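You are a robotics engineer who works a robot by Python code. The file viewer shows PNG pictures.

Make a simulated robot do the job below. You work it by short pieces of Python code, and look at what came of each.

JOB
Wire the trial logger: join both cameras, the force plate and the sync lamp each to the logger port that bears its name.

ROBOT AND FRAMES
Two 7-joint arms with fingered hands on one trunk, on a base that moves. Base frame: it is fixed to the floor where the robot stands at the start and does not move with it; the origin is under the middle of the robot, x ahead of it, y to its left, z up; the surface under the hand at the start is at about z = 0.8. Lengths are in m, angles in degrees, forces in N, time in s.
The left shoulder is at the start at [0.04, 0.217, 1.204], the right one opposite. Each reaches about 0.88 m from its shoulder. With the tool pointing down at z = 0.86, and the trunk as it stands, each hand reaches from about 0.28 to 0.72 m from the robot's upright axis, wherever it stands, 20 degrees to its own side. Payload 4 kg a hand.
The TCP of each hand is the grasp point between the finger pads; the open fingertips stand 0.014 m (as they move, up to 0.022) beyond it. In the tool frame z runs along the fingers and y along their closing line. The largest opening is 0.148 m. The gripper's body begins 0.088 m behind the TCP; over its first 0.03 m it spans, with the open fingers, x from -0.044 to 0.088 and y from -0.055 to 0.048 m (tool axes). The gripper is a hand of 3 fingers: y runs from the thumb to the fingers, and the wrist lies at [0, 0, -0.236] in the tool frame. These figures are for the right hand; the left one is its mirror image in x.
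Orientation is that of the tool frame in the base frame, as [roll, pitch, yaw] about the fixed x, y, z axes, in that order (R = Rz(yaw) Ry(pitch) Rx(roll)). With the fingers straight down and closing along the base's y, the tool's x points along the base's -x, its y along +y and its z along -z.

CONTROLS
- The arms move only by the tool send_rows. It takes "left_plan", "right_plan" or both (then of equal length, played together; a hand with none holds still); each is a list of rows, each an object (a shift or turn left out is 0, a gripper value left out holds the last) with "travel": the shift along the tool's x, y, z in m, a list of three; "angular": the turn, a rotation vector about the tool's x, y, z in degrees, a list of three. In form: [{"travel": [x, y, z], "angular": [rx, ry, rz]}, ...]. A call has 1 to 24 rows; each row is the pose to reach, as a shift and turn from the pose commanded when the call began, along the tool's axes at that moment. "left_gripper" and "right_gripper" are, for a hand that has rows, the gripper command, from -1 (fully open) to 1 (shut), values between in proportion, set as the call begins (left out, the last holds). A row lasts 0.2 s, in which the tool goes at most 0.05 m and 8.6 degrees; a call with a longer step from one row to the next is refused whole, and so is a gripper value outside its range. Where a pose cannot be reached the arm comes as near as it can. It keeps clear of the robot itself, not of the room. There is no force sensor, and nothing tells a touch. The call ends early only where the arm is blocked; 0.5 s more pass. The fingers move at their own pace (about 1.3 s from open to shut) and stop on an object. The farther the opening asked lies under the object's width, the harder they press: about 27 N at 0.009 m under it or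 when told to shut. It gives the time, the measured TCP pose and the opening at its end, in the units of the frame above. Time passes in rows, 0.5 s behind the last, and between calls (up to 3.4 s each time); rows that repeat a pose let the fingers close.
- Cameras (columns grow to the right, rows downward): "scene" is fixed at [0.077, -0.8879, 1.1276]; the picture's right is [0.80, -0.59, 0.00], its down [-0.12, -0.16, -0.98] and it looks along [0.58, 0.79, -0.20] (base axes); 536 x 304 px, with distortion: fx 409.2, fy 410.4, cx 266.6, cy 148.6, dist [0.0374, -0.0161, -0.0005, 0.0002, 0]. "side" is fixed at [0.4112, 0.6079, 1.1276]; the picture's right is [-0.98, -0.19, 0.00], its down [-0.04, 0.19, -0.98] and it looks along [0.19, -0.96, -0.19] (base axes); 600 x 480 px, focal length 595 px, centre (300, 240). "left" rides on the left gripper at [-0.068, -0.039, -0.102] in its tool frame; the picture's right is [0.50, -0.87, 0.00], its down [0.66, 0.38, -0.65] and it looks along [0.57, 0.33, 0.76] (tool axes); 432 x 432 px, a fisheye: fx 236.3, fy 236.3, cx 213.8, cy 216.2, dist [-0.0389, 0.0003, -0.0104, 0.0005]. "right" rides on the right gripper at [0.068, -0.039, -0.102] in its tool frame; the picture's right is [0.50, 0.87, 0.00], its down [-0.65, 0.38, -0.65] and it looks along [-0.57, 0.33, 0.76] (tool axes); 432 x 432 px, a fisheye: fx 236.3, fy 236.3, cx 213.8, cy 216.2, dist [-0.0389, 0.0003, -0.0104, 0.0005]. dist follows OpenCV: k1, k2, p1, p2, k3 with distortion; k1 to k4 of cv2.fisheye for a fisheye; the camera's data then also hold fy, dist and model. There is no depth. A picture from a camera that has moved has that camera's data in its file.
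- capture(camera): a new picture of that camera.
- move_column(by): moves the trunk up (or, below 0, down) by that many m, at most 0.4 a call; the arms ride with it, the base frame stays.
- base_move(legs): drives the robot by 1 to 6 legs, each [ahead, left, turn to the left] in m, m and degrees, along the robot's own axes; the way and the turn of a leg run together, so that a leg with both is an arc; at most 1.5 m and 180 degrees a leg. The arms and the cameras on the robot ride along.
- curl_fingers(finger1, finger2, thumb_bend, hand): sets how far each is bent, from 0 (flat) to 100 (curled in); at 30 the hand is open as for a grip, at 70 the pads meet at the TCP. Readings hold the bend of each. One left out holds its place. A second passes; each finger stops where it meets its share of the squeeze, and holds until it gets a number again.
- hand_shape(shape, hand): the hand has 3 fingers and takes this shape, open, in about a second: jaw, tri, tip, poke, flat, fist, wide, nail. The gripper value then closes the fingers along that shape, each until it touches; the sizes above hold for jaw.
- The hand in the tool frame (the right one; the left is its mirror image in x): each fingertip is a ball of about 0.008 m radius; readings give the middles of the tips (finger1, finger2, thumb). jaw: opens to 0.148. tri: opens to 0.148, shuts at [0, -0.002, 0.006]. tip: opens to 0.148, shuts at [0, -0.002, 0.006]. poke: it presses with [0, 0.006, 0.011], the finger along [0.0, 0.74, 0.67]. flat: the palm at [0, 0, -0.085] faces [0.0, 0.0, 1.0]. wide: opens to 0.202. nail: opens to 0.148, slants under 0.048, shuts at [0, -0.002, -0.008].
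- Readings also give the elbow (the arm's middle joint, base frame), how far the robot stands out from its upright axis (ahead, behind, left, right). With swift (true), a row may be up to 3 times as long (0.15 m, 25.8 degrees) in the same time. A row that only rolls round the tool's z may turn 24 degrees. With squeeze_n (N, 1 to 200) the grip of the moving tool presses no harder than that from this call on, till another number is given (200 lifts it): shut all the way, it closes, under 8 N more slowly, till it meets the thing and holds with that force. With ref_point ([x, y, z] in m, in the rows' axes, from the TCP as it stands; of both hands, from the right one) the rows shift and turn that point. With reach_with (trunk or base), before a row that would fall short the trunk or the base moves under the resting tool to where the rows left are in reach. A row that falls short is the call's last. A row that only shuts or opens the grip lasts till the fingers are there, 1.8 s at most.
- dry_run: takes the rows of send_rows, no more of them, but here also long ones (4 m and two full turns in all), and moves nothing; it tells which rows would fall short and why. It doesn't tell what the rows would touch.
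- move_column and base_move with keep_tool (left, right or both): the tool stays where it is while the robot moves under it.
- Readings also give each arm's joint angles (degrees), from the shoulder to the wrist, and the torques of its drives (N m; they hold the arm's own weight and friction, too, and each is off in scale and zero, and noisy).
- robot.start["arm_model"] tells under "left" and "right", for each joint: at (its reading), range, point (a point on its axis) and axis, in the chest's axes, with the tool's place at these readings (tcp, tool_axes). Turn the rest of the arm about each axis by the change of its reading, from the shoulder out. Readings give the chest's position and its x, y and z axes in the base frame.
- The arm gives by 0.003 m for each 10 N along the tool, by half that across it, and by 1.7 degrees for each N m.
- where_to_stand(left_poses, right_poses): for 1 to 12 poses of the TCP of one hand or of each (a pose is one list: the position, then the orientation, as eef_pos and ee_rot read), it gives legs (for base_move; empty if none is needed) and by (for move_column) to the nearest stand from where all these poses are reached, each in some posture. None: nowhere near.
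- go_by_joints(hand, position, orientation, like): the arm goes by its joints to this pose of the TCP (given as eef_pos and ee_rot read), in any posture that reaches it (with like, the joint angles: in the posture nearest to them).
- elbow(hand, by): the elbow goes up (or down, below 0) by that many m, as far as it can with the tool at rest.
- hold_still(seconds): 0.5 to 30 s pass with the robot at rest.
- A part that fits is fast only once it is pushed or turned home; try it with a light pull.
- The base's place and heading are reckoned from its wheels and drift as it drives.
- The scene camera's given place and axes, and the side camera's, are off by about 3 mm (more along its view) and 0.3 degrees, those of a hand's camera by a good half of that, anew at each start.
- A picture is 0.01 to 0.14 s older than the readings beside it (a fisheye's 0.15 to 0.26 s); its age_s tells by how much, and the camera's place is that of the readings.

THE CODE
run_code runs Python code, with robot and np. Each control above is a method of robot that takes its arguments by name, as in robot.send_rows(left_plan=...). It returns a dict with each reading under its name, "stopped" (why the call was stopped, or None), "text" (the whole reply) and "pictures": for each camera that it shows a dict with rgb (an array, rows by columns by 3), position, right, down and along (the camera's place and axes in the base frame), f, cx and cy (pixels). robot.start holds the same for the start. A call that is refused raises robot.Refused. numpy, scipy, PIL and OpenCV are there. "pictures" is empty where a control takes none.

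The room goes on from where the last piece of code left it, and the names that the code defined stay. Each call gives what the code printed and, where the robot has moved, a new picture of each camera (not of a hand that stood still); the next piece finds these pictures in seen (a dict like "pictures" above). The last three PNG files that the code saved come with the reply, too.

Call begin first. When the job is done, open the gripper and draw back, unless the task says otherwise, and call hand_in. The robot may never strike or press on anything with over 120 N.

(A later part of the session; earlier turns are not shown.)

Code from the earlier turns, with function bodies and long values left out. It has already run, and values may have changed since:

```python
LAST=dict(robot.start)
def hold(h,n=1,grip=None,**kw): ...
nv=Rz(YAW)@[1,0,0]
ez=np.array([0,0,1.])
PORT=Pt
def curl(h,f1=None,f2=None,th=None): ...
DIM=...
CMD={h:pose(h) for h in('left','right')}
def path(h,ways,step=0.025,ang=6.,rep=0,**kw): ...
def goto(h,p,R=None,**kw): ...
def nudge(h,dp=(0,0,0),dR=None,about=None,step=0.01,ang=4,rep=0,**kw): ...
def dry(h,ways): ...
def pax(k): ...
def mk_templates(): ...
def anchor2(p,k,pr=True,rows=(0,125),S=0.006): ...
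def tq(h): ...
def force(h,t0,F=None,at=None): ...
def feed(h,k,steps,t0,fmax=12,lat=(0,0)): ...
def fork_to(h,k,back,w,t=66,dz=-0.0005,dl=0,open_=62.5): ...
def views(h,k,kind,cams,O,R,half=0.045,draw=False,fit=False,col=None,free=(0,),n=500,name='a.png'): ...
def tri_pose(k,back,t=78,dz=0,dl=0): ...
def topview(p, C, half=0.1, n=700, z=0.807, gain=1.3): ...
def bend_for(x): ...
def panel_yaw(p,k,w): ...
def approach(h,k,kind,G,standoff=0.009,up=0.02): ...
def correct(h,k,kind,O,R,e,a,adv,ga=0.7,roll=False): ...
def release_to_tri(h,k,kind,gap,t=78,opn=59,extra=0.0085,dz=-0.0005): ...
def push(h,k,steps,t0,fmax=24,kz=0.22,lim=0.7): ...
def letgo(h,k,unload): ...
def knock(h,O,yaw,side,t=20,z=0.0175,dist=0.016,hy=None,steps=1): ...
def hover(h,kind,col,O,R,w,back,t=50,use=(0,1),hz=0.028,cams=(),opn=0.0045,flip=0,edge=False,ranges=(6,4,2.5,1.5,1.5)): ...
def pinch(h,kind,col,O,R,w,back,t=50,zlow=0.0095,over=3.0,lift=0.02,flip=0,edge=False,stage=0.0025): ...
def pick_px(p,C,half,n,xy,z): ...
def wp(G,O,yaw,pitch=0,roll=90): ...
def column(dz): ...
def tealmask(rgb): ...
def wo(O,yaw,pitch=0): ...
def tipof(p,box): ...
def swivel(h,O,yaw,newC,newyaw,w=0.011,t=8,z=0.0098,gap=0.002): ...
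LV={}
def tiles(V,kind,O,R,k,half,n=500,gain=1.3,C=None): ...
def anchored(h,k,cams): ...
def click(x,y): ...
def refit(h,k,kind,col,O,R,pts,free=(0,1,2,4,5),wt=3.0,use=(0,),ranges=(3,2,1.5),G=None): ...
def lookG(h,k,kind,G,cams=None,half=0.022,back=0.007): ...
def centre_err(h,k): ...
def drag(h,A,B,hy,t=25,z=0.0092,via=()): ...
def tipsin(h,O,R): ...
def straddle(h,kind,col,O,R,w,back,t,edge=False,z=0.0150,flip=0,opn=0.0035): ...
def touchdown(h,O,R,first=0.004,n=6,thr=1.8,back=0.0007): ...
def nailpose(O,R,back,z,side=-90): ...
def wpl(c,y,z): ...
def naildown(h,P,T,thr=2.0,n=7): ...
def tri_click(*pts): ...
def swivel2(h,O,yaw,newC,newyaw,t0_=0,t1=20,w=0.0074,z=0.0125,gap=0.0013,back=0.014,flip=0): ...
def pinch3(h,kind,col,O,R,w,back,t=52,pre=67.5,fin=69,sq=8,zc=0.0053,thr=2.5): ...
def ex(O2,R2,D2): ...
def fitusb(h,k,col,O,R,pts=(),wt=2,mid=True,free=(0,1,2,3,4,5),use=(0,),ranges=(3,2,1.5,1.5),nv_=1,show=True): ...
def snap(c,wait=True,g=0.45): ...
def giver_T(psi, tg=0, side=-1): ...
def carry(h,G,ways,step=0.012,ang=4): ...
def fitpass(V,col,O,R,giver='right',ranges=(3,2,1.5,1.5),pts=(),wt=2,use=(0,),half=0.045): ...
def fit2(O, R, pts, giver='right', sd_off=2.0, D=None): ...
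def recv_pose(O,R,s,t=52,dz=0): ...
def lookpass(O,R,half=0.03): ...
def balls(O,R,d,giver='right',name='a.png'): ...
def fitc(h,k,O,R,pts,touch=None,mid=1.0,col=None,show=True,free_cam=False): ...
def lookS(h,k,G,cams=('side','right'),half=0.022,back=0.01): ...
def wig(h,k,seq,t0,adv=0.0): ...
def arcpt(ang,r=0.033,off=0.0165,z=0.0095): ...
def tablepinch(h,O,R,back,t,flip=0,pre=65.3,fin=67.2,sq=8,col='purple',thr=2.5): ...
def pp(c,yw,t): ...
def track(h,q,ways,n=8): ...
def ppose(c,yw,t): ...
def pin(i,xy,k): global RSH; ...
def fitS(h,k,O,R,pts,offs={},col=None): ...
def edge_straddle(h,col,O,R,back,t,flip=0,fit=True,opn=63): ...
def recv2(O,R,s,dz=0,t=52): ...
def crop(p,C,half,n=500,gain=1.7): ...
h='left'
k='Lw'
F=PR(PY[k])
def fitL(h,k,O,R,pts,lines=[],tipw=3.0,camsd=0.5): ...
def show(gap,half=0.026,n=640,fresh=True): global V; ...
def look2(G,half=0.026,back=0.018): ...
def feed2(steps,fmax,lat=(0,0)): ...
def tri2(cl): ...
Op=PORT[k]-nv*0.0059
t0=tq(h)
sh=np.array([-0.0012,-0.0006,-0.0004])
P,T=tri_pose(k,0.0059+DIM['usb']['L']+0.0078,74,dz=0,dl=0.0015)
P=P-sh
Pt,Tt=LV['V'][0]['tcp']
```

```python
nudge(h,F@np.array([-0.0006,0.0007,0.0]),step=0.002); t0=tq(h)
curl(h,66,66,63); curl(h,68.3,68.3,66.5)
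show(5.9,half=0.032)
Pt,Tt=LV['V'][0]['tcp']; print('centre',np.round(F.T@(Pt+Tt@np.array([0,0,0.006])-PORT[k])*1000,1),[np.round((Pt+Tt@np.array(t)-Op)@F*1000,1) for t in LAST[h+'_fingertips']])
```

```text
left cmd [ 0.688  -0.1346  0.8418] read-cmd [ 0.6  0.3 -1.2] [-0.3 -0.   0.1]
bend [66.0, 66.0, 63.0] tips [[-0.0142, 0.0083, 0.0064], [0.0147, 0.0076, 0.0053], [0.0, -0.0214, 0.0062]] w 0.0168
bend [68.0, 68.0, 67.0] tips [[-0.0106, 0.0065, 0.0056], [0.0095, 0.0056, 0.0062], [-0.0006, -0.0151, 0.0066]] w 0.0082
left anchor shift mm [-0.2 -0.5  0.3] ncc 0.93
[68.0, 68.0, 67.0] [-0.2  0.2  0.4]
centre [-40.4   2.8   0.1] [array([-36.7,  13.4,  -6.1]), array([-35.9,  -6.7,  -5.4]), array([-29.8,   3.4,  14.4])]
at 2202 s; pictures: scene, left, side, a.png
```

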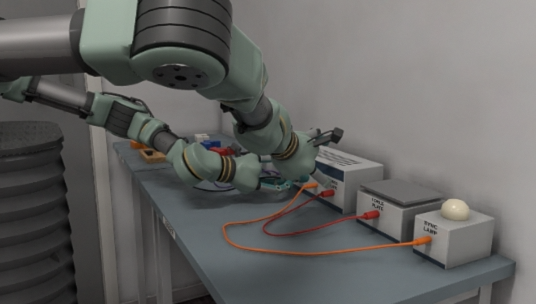

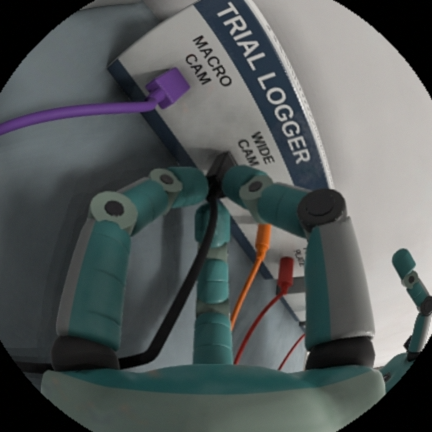

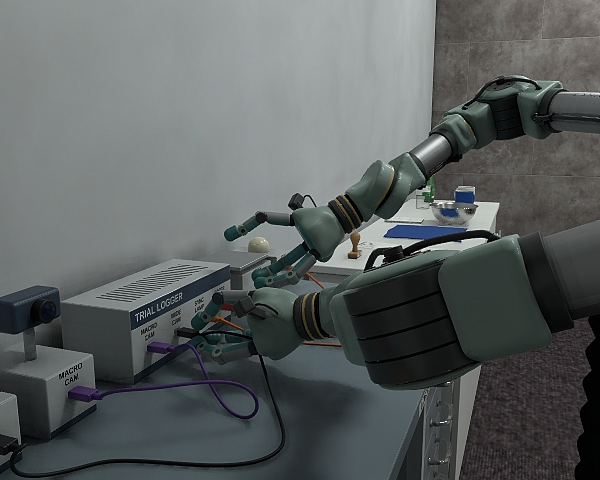

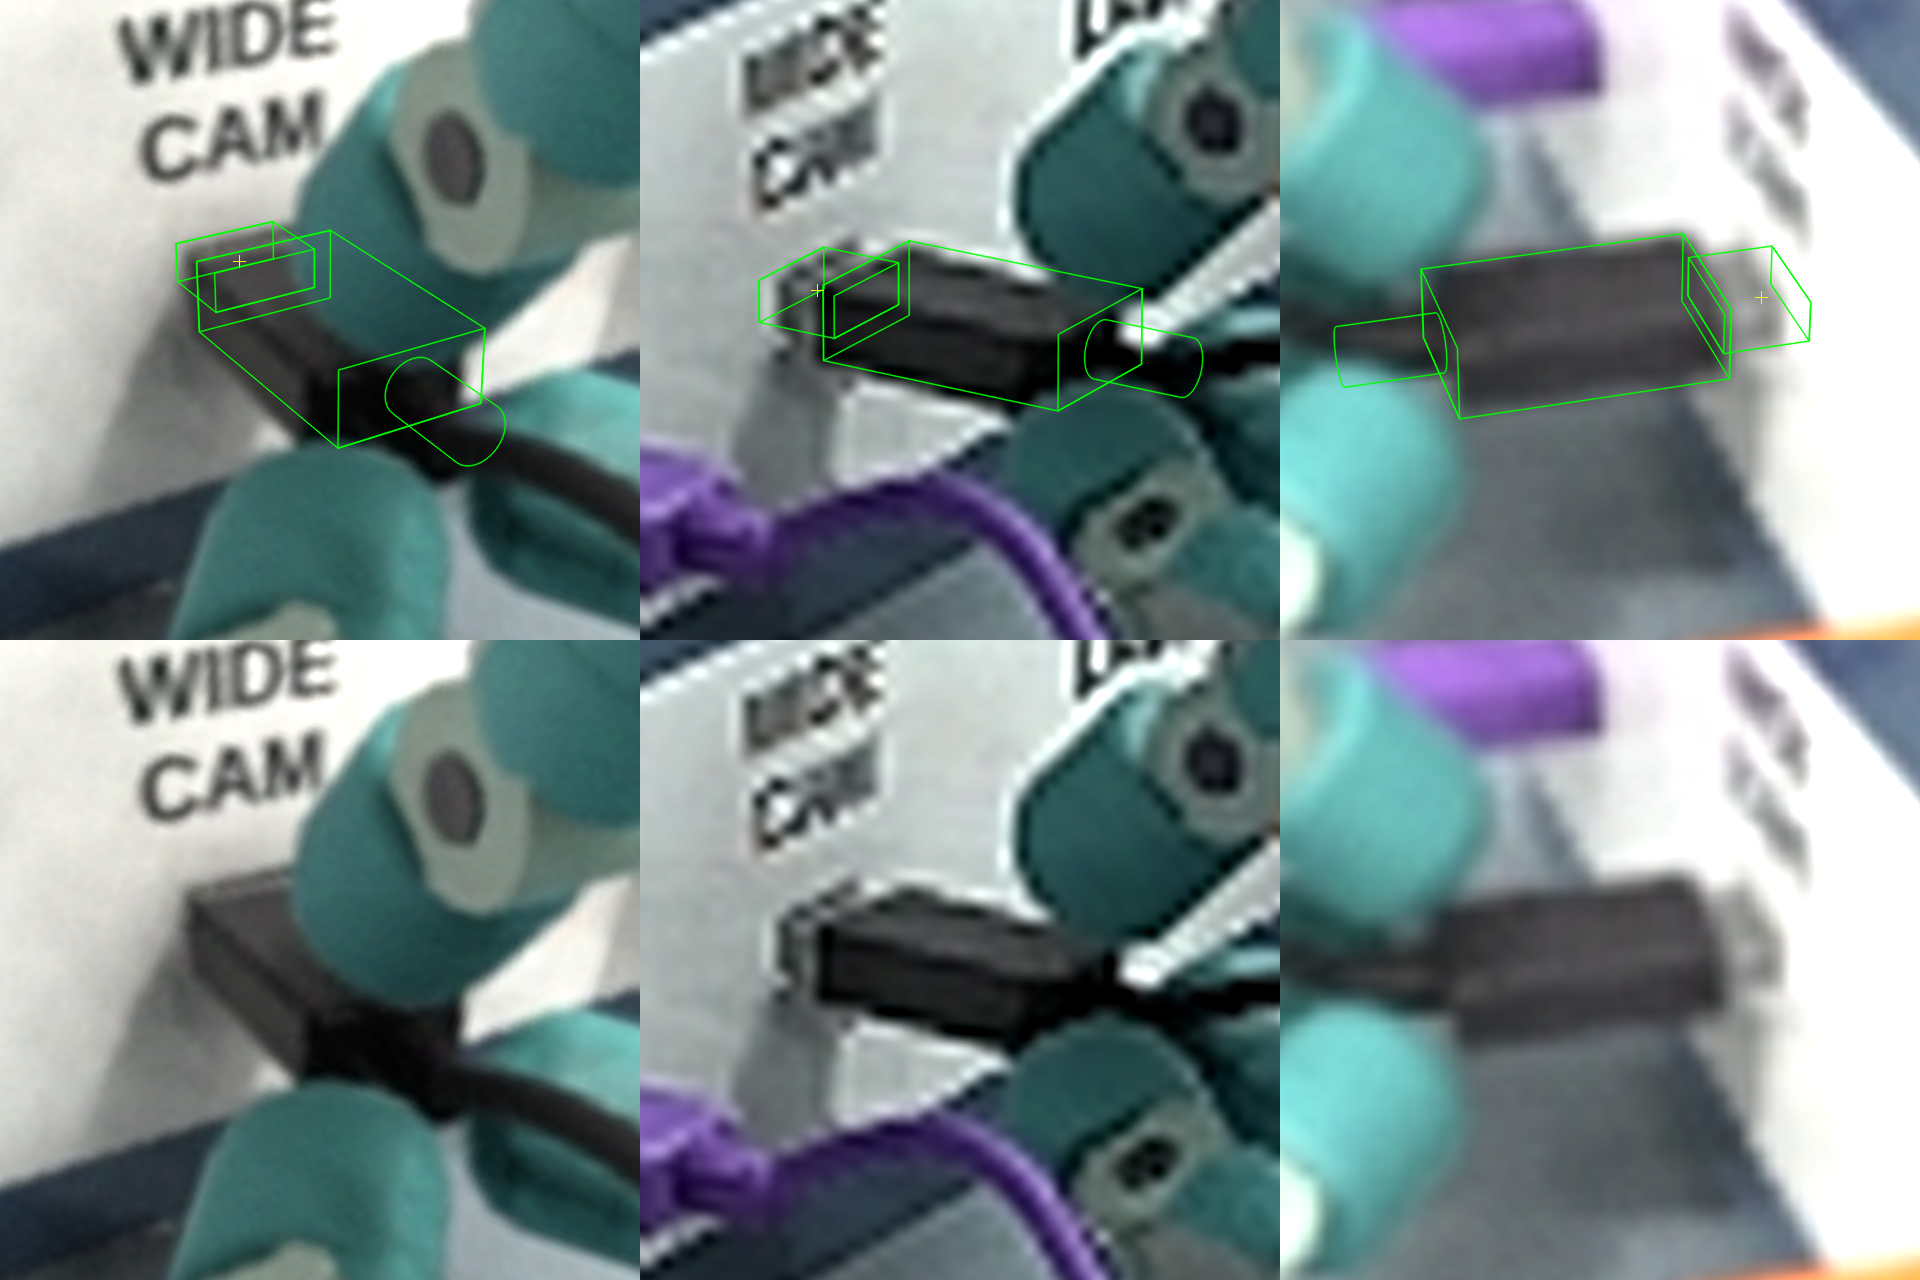

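```python
curl(h,69.8,69.8,67.8); print(np.round(force(h,t0,F),1))
feed(h,k,[0.6,0.6],t0,6,lat=(-1.2,0.0))
show(5.9,half=0.032)
Pt,Tt=LV['V'][0]['tcp']; print('centre',np.round(F.T@(Pt+Tt@np.array([0,0,0.006])-PORT[k])*1000,1),[np.round((Pt+Tt@np.array(t)-Op)@F*1000,1) for t in LAST[h+'_fingertips']])
```

```text
bend [69.0, 69.0, 68.0] tips [[-0.0083, 0.0053, 0.006], [0.0094, 0.0034, 0.0054], [0.0003, -0.0125, 0.0064]] w 0.0043
[-2.9  1.   0.6]
fed 0.6 F [ 0.1  0.5 -0.1] read-cmd [ 0.3  1.1 -0. ] [70.0, 69.0, 68.0]
fed 1.2 F [-0.4  0.6  0.1] read-cmd [-1.4  2.4 -0.7] [70.0, 69.0, 68.0]
left anchor shift mm [-0.4 -0.9  0.6] ncc 0.94
[70.0, 69.0, 68.0] [ 0.2  0.5 -0. ]
centre [-39.9   0.5   0.5] [array([-35.5,   8.1,  -4. ]), array([-36.6,  -9.9,  -4.7]), array([-30.2,   0.2,  12.4])]
at 2205 s; pictures: scene, left, side, a.png
```

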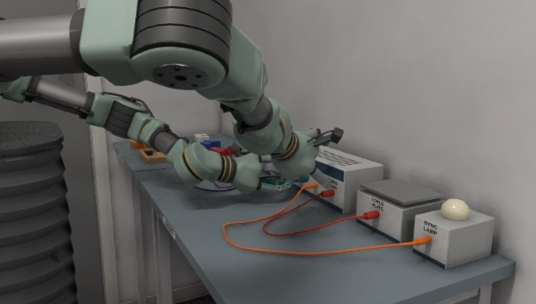

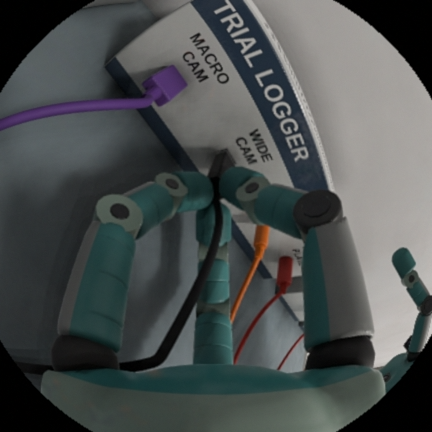

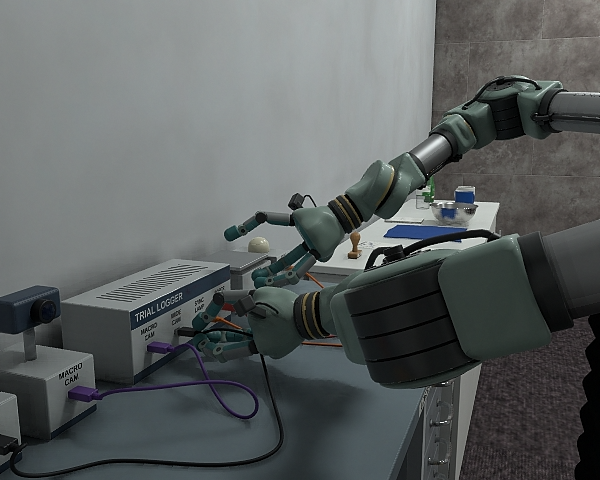

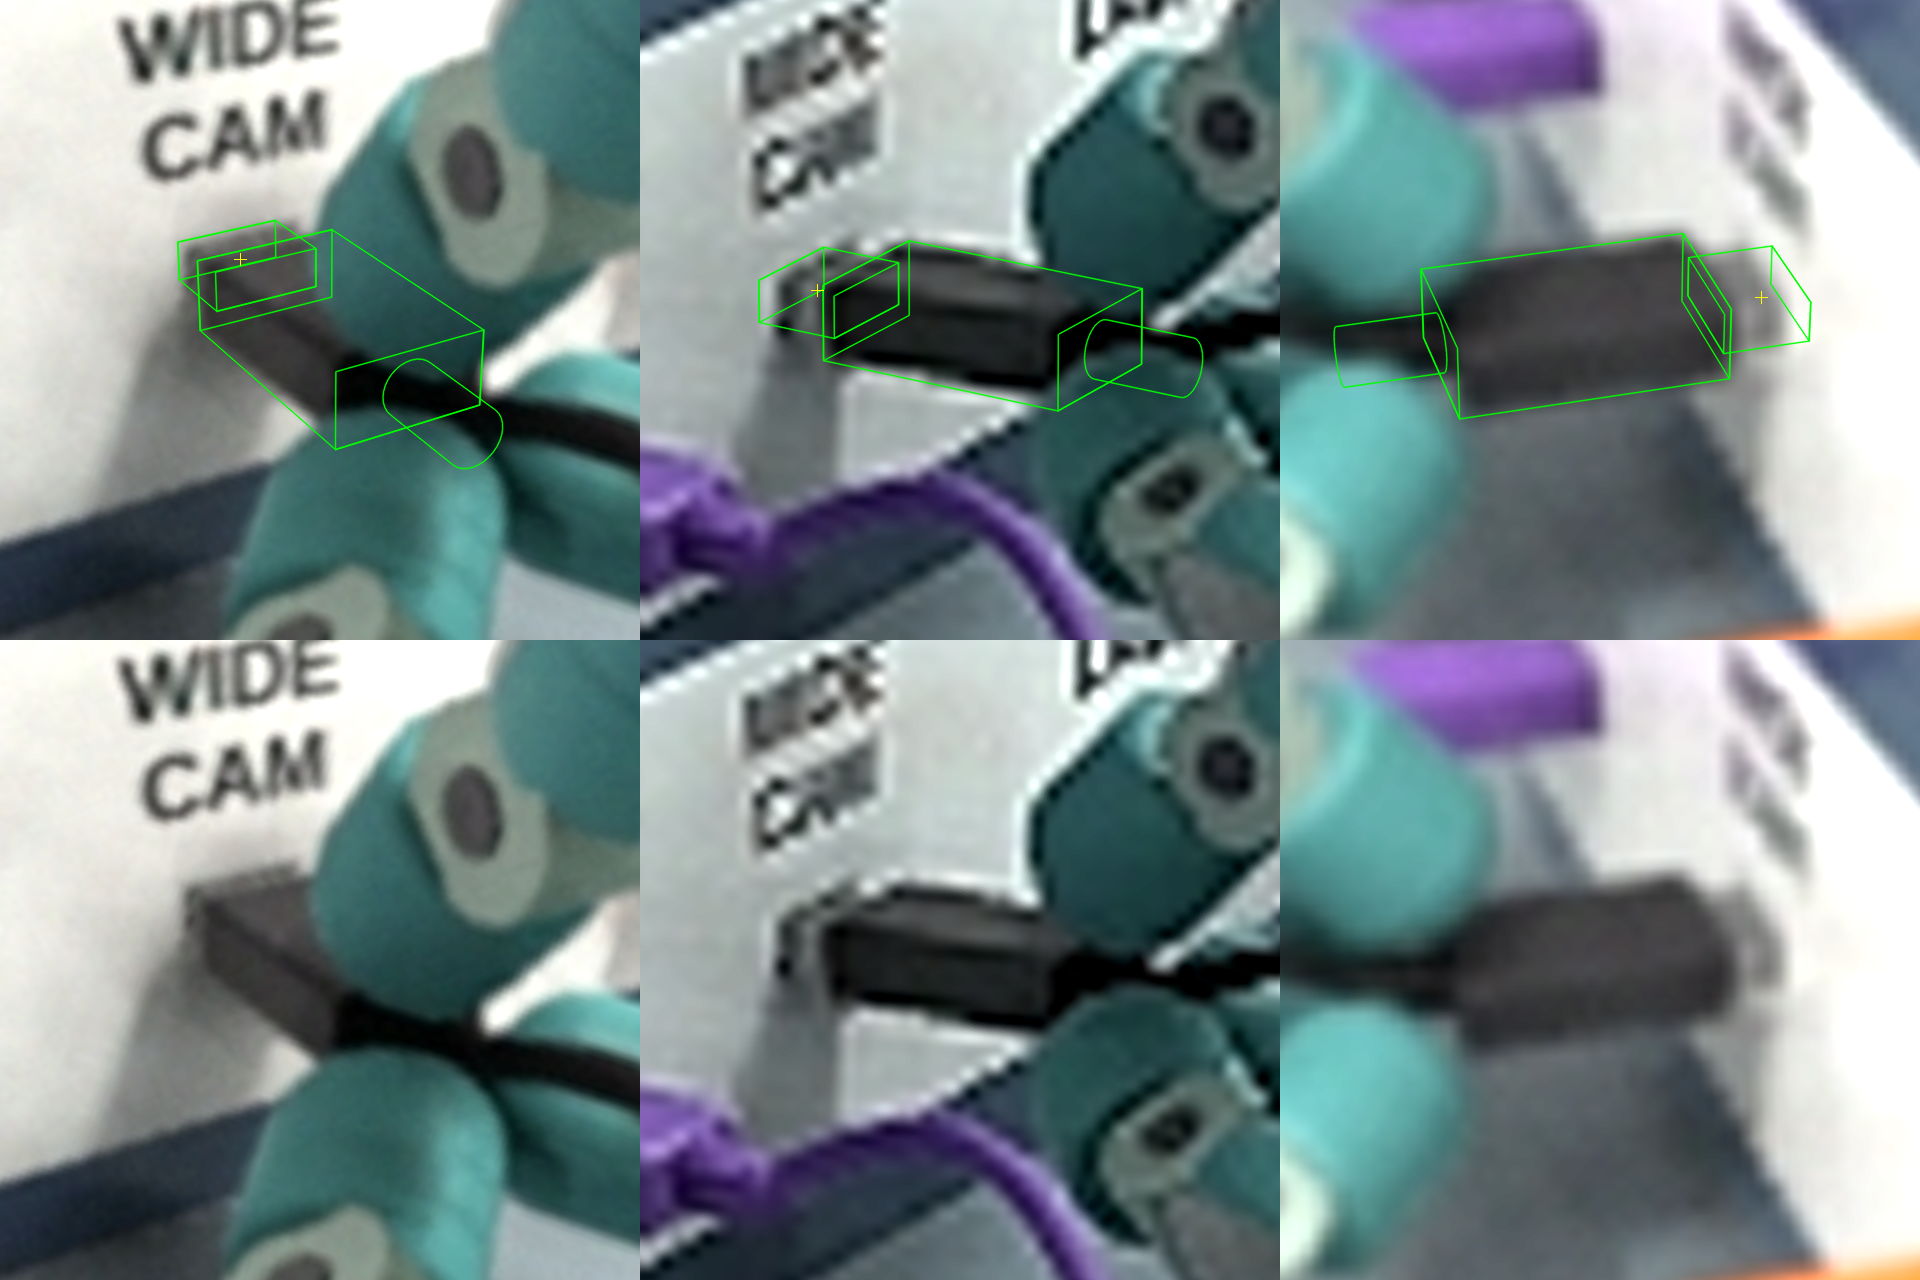

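```python
feed(h,k,[1.0,1.0],t0,8,lat=(0,-0.5))
feed(h,k,[1.2]*5,t0,11)
show(5.0,half=0.032)
```

```text
fed 1.0 F [-1.7  1.  -0.2] read-cmd [-1.2  0.2  0.5] [70.0, 69.0, 68.0]
fed 2.0 F [-1.4  0.5 -0.5] read-cmd [0.4 0.1 0.1] [68.0, 70.0, 68.0]
fed 1.2 F [-0.7 -0.2  0.3] read-cmd [-0.9  0.2  1.9] [70.0, 66.0, 67.0]
fed 2.4 F [-3.7 -0.1 -0.5] read-cmd [-1.9 -0.7  0.3] [69.0, 68.0, 68.0]
fed 3.6 F [-5.9  0.1 -0.9] read-cmd [-2.4 -0.3 -0.2] [67.0, 70.0, 67.0]
fed 4.8 F [-7.7  0.6 -0.3] read-cmd [-3.6 -0.7 -1.2] [71.0, 67.0, 67.0]
fed 6.0 F [-9.2 -0.3 -0.2] read-cmd [-3.8 -1.3 -1.5] [71.0, 67.0, 67.0]
left anchor shift mm [-2.8 -3.1 -1.2] ncc 0.95
[71.0, 67.0, 67.0] [-8.3 -1.  -0.8]
at 2211 s; pictures: scene, left, side, a.png
```

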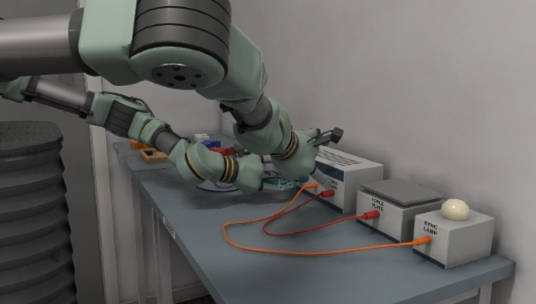

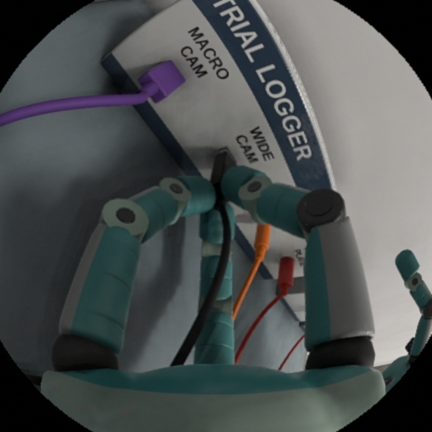

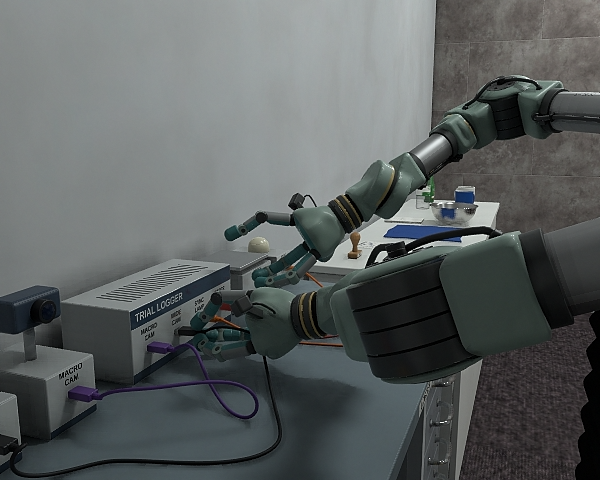

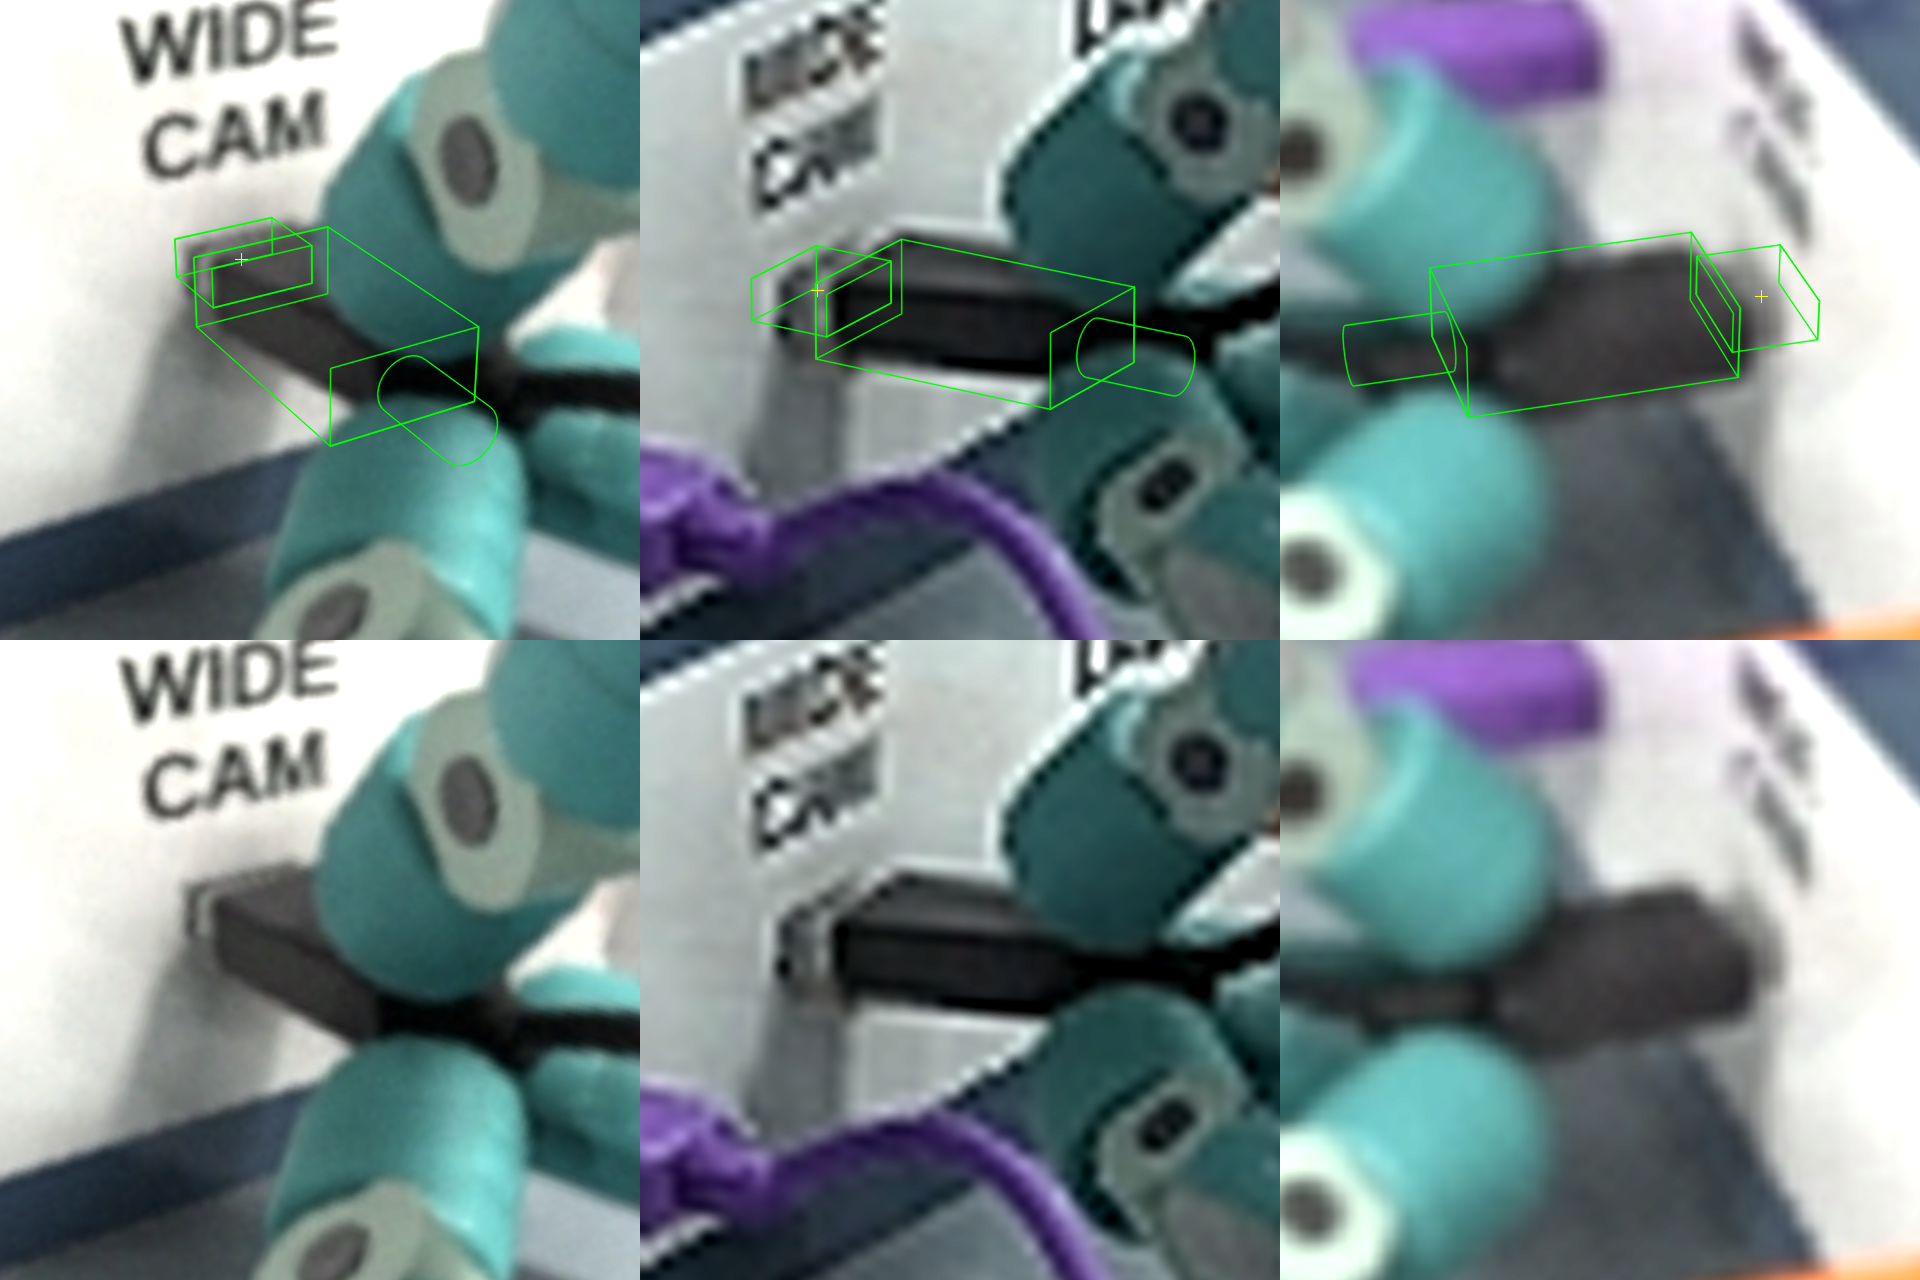

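```python
feed(h,k,[0.0,0.0,0.0],t0,13,lat=(1.4,-0.45))
show(5.0,half=0.032)
```

```text
fed 0.0 F [-9.7 -1.3 -0.4] read-cmd [-3.6 -2.  -1.1] [71.0, 67.0, 67.0]
fed 0.0 F [-2.5  0.   0.5] read-cmd [-1.   1.6 -0.9] [66.0, 70.0, 67.0]
fed 0.0 F [-5.7  0.1 -0.9] read-cmd [-1.8 -0.2 -1.4] [70.0, 68.0, 64.0]
left anchor shift mm [-1.9 -2.2 -0.4] ncc 0.93
[68.0, 68.0, 69.0] [-4.5  1.2  1. ]
at 2213 s; pictures: scene, left, side, a.png
```

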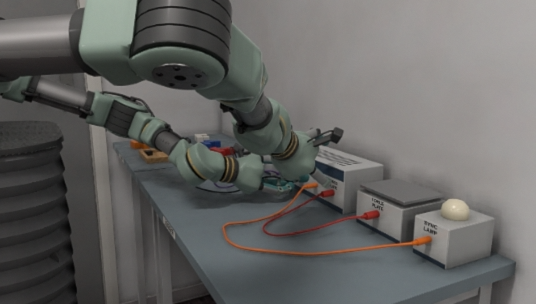

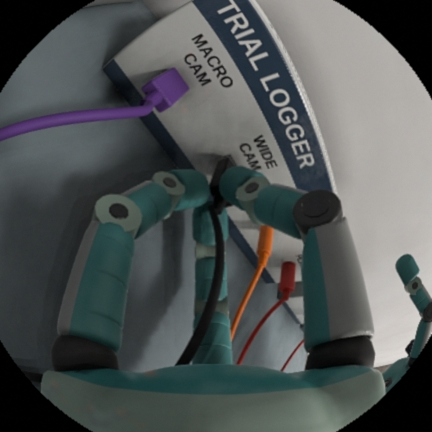

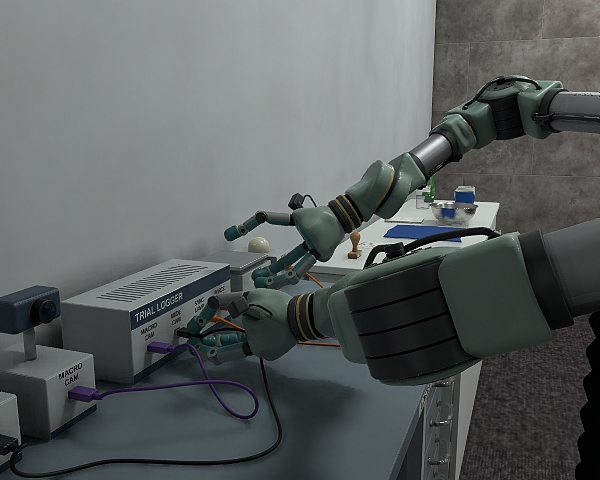

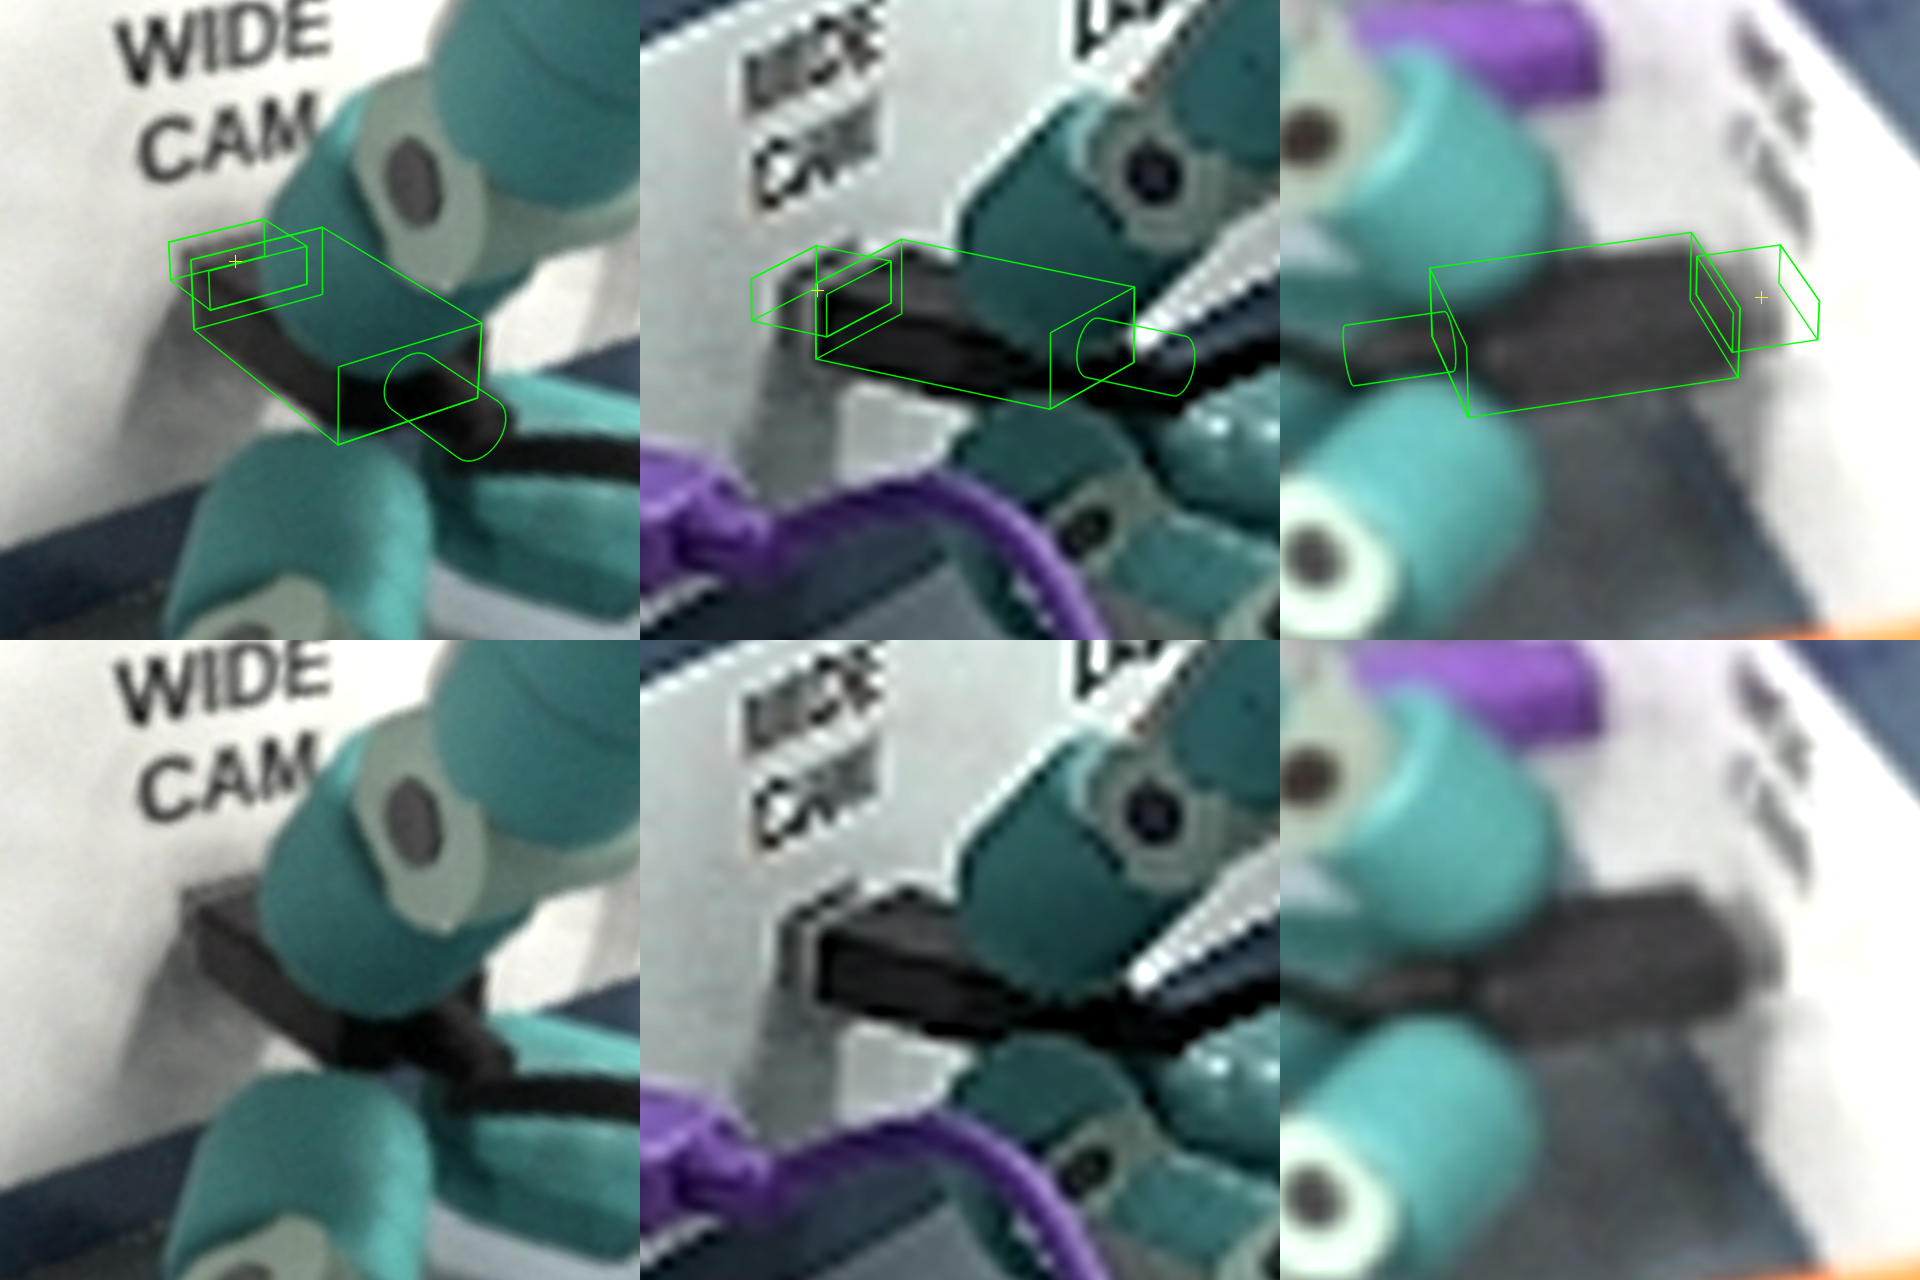

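```python
curl(h,63,63,61)
P,T=tri_pose(k,0.0055+DIM['usb']['L']+0.0085,76,dz=0.0005,dl=0.0); P=P-np.array([-0.0004,-0.0007,0.0004])
print(P-CMD[h][0]); goto(h,P,T,step=0.003,ang=2)
show(5.4,half=0.032)
Pt,Tt=LV['V'][0]['tcp']; print('centre',np.round(F.T@(Pt+Tt@np.array([0,0,0.006])-PORT[k])*1000,1))
```

```text
bend [63.0, 63.0, 61.0] tips [[-0.0181, 0.0102, 0.0059], [0.0184, 0.0114, 0.0052], [-0.0002, -0.0241, 0.0066]] w 0.0246
[-0.0106 -0.0025  0.0022]
left cmd [ 0.6869 -0.1368  0.8416] read-cmd [ 1.   0.3 -0.5] [-0.  -0.2  0. ]
left anchor shift mm [-0.3 -0.6  0.5] ncc 0.88
[63.0, 63.0, 61.0] [-0.9  0.2  0.6]
centre [-41.    0.3   0.4]
at 2216 s; pictures: scene, left, side, a.png
```

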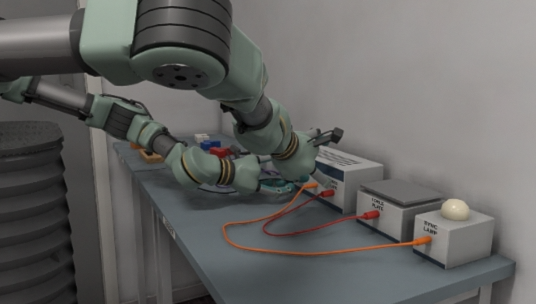

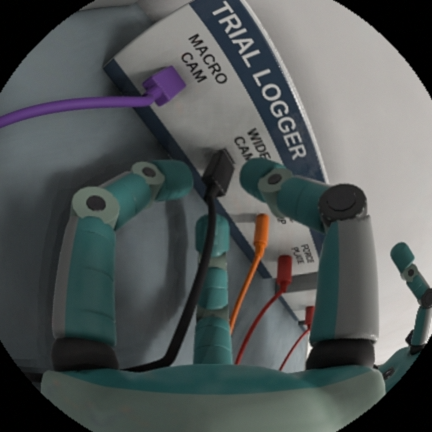

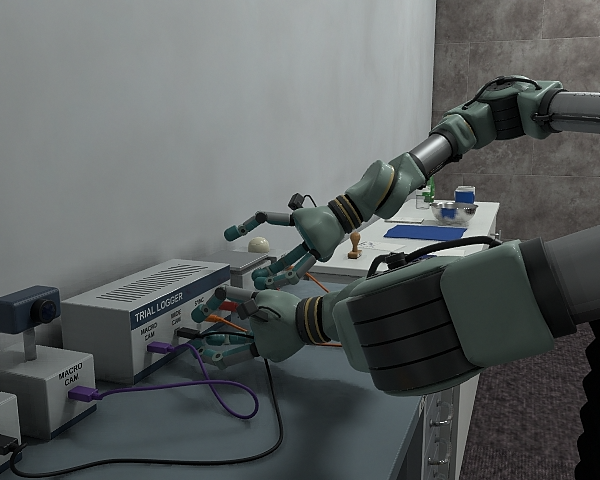

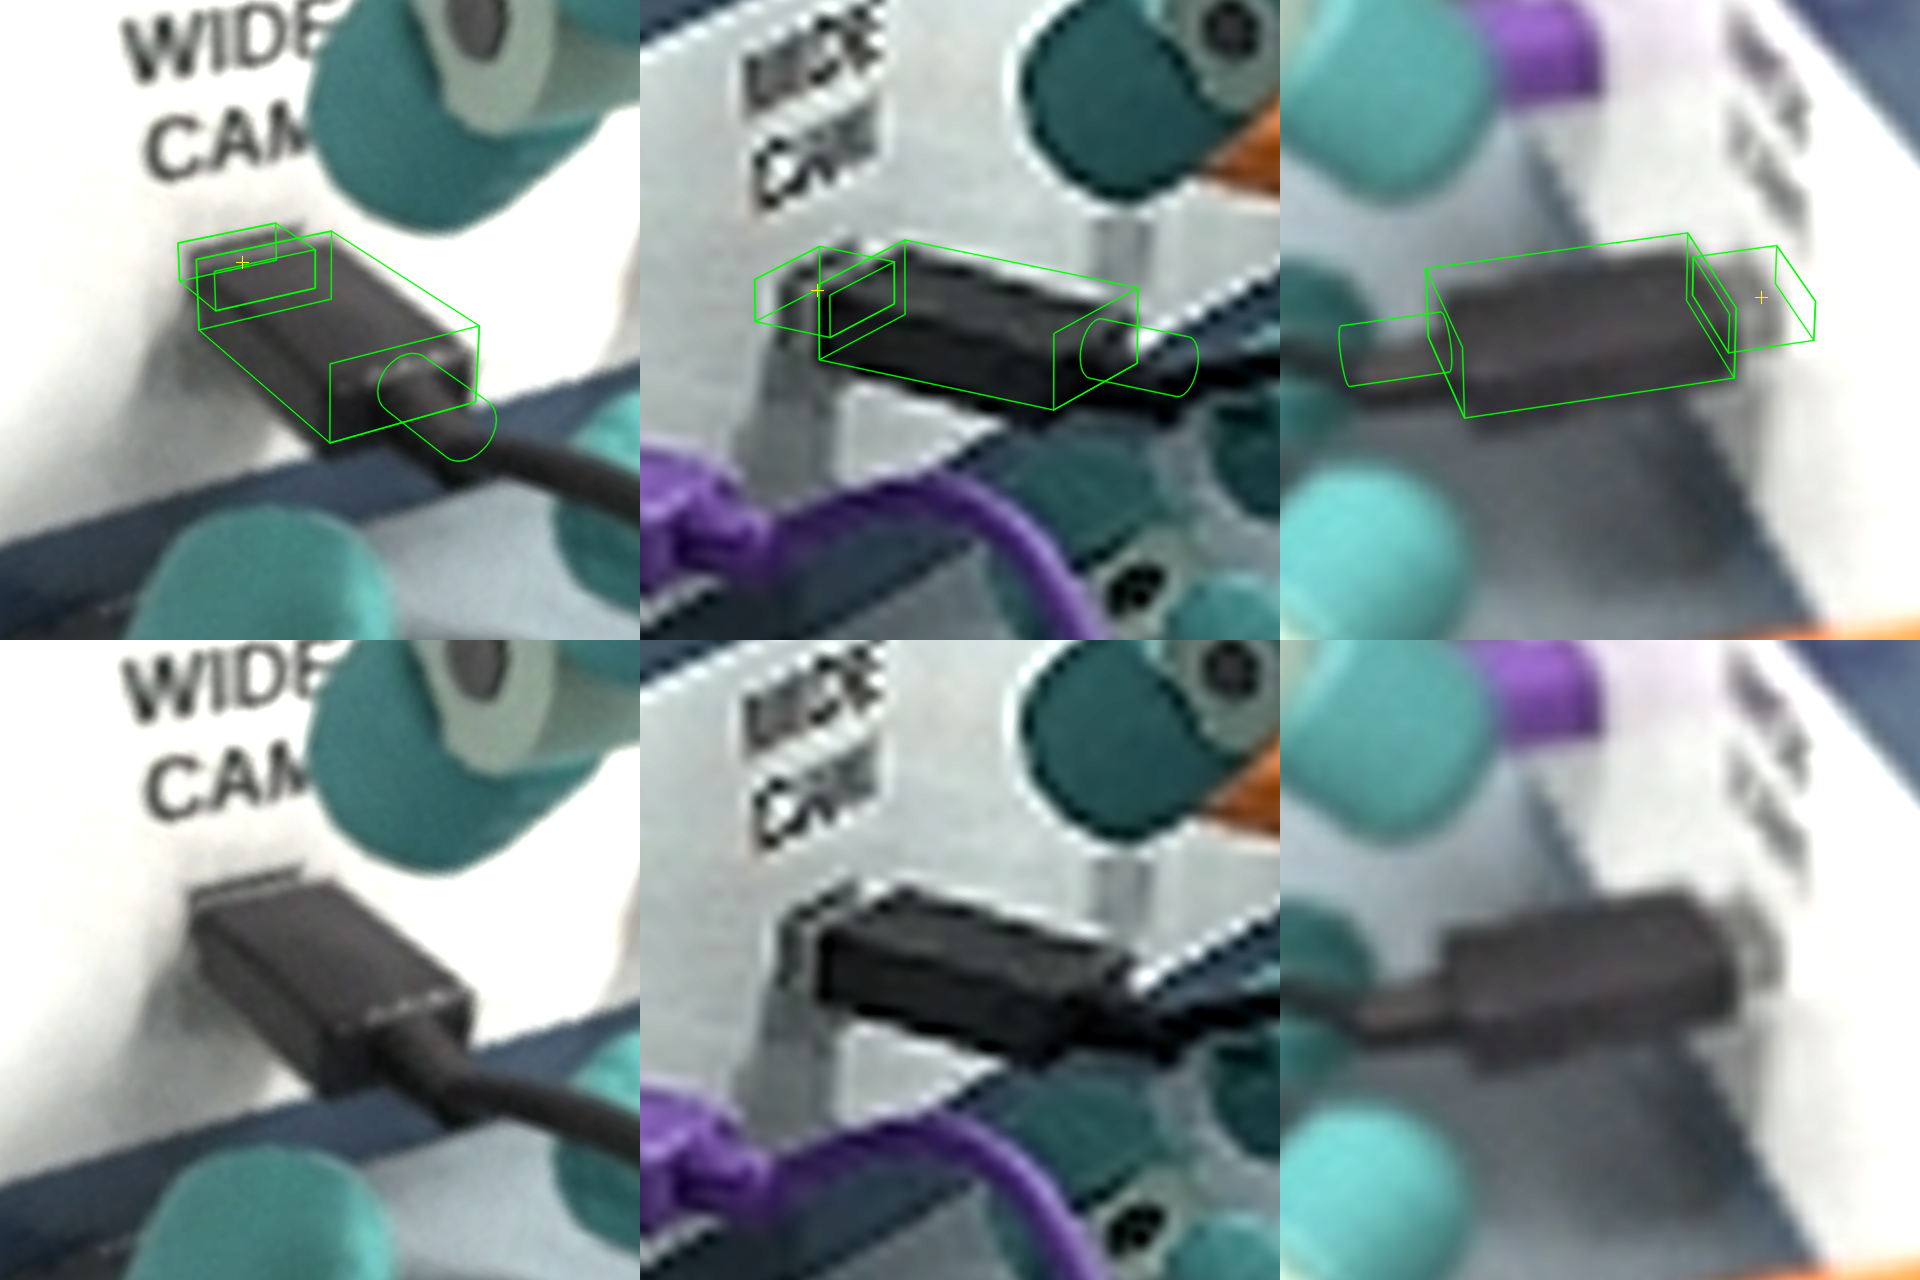

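```python
hold(h,1,squeeze_n=200); t0=tq(h)
curl(h,66.5,66.5,63); curl(h,68.5,68.5,66)
feed(h,k,[0.5,0.5],t0,6,lat=(0.0,0.9))
feed(h,k,[1.0,1.0,1.0],t0,3,lat=(0.0,0.0))
show(5.4,half=0.032)
Pt,Tt=LV['V'][0]['tcp']; print('centre',np.round(F.T@(Pt+Tt@np.array([0,0,0.006])-PORT[k])*1000,1),[np.round((Pt+Tt@np.array(t)-PORT[k])@F*1000,1) for t in LAST[h+'_fingertips']])
```

```text
bend [66.0, 66.0, 63.0] tips [[-0.0126, 0.0075, 0.0065], [0.0128, 0.0086, 0.0049], [-0.0001, -0.021, 0.006]] w 0.0164
bend [68.0, 68.0, 66.0] tips [[-0.01, 0.0055, 0.0065], [0.0102, 0.0075, 0.0062], [0.0003, -0.0151, 0.0059]] w 0.0083
fed 0.5 F [-2.   0.1  0.5] read-cmd [ 1.2  0.5 -0.4] [68.0, 68.0, 66.0]
fed 1.0 F [-1.8  0.9  0.1] read-cmd [ 0.4  0.9 -0.9] [68.0, 68.0, 66.0]
fed 1.0 F [-1.9  0.3  0.1] read-cmd [-1.7  0.2 -0.4] [68.0, 68.0, 66.0]
fed 2.0 F [-1.3  0.8  0.4] read-cmd [0.8 1.5 0.2] [68.0, 68.0, 66.0]
fed 3.0 F [-0.5  0.7 -0.6] read-cmd [ 0.3  0.8 -0.4] [68.0, 68.0, 66.0]
left anchor shift mm [-1.4 -1.7 -0.3] ncc 0.94
[67.0, 70.0, 66.0] [-3.1 -1.1 -0.2]
centre [-38.4  -1.7   1.6] [array([-40.3,   8.7,  -4.7]), array([-39.5, -10.4,  -2.6]), array([-34.9,  -2. ,  16.2])]
at 2222 s; pictures: scene, left, side, a.png
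```

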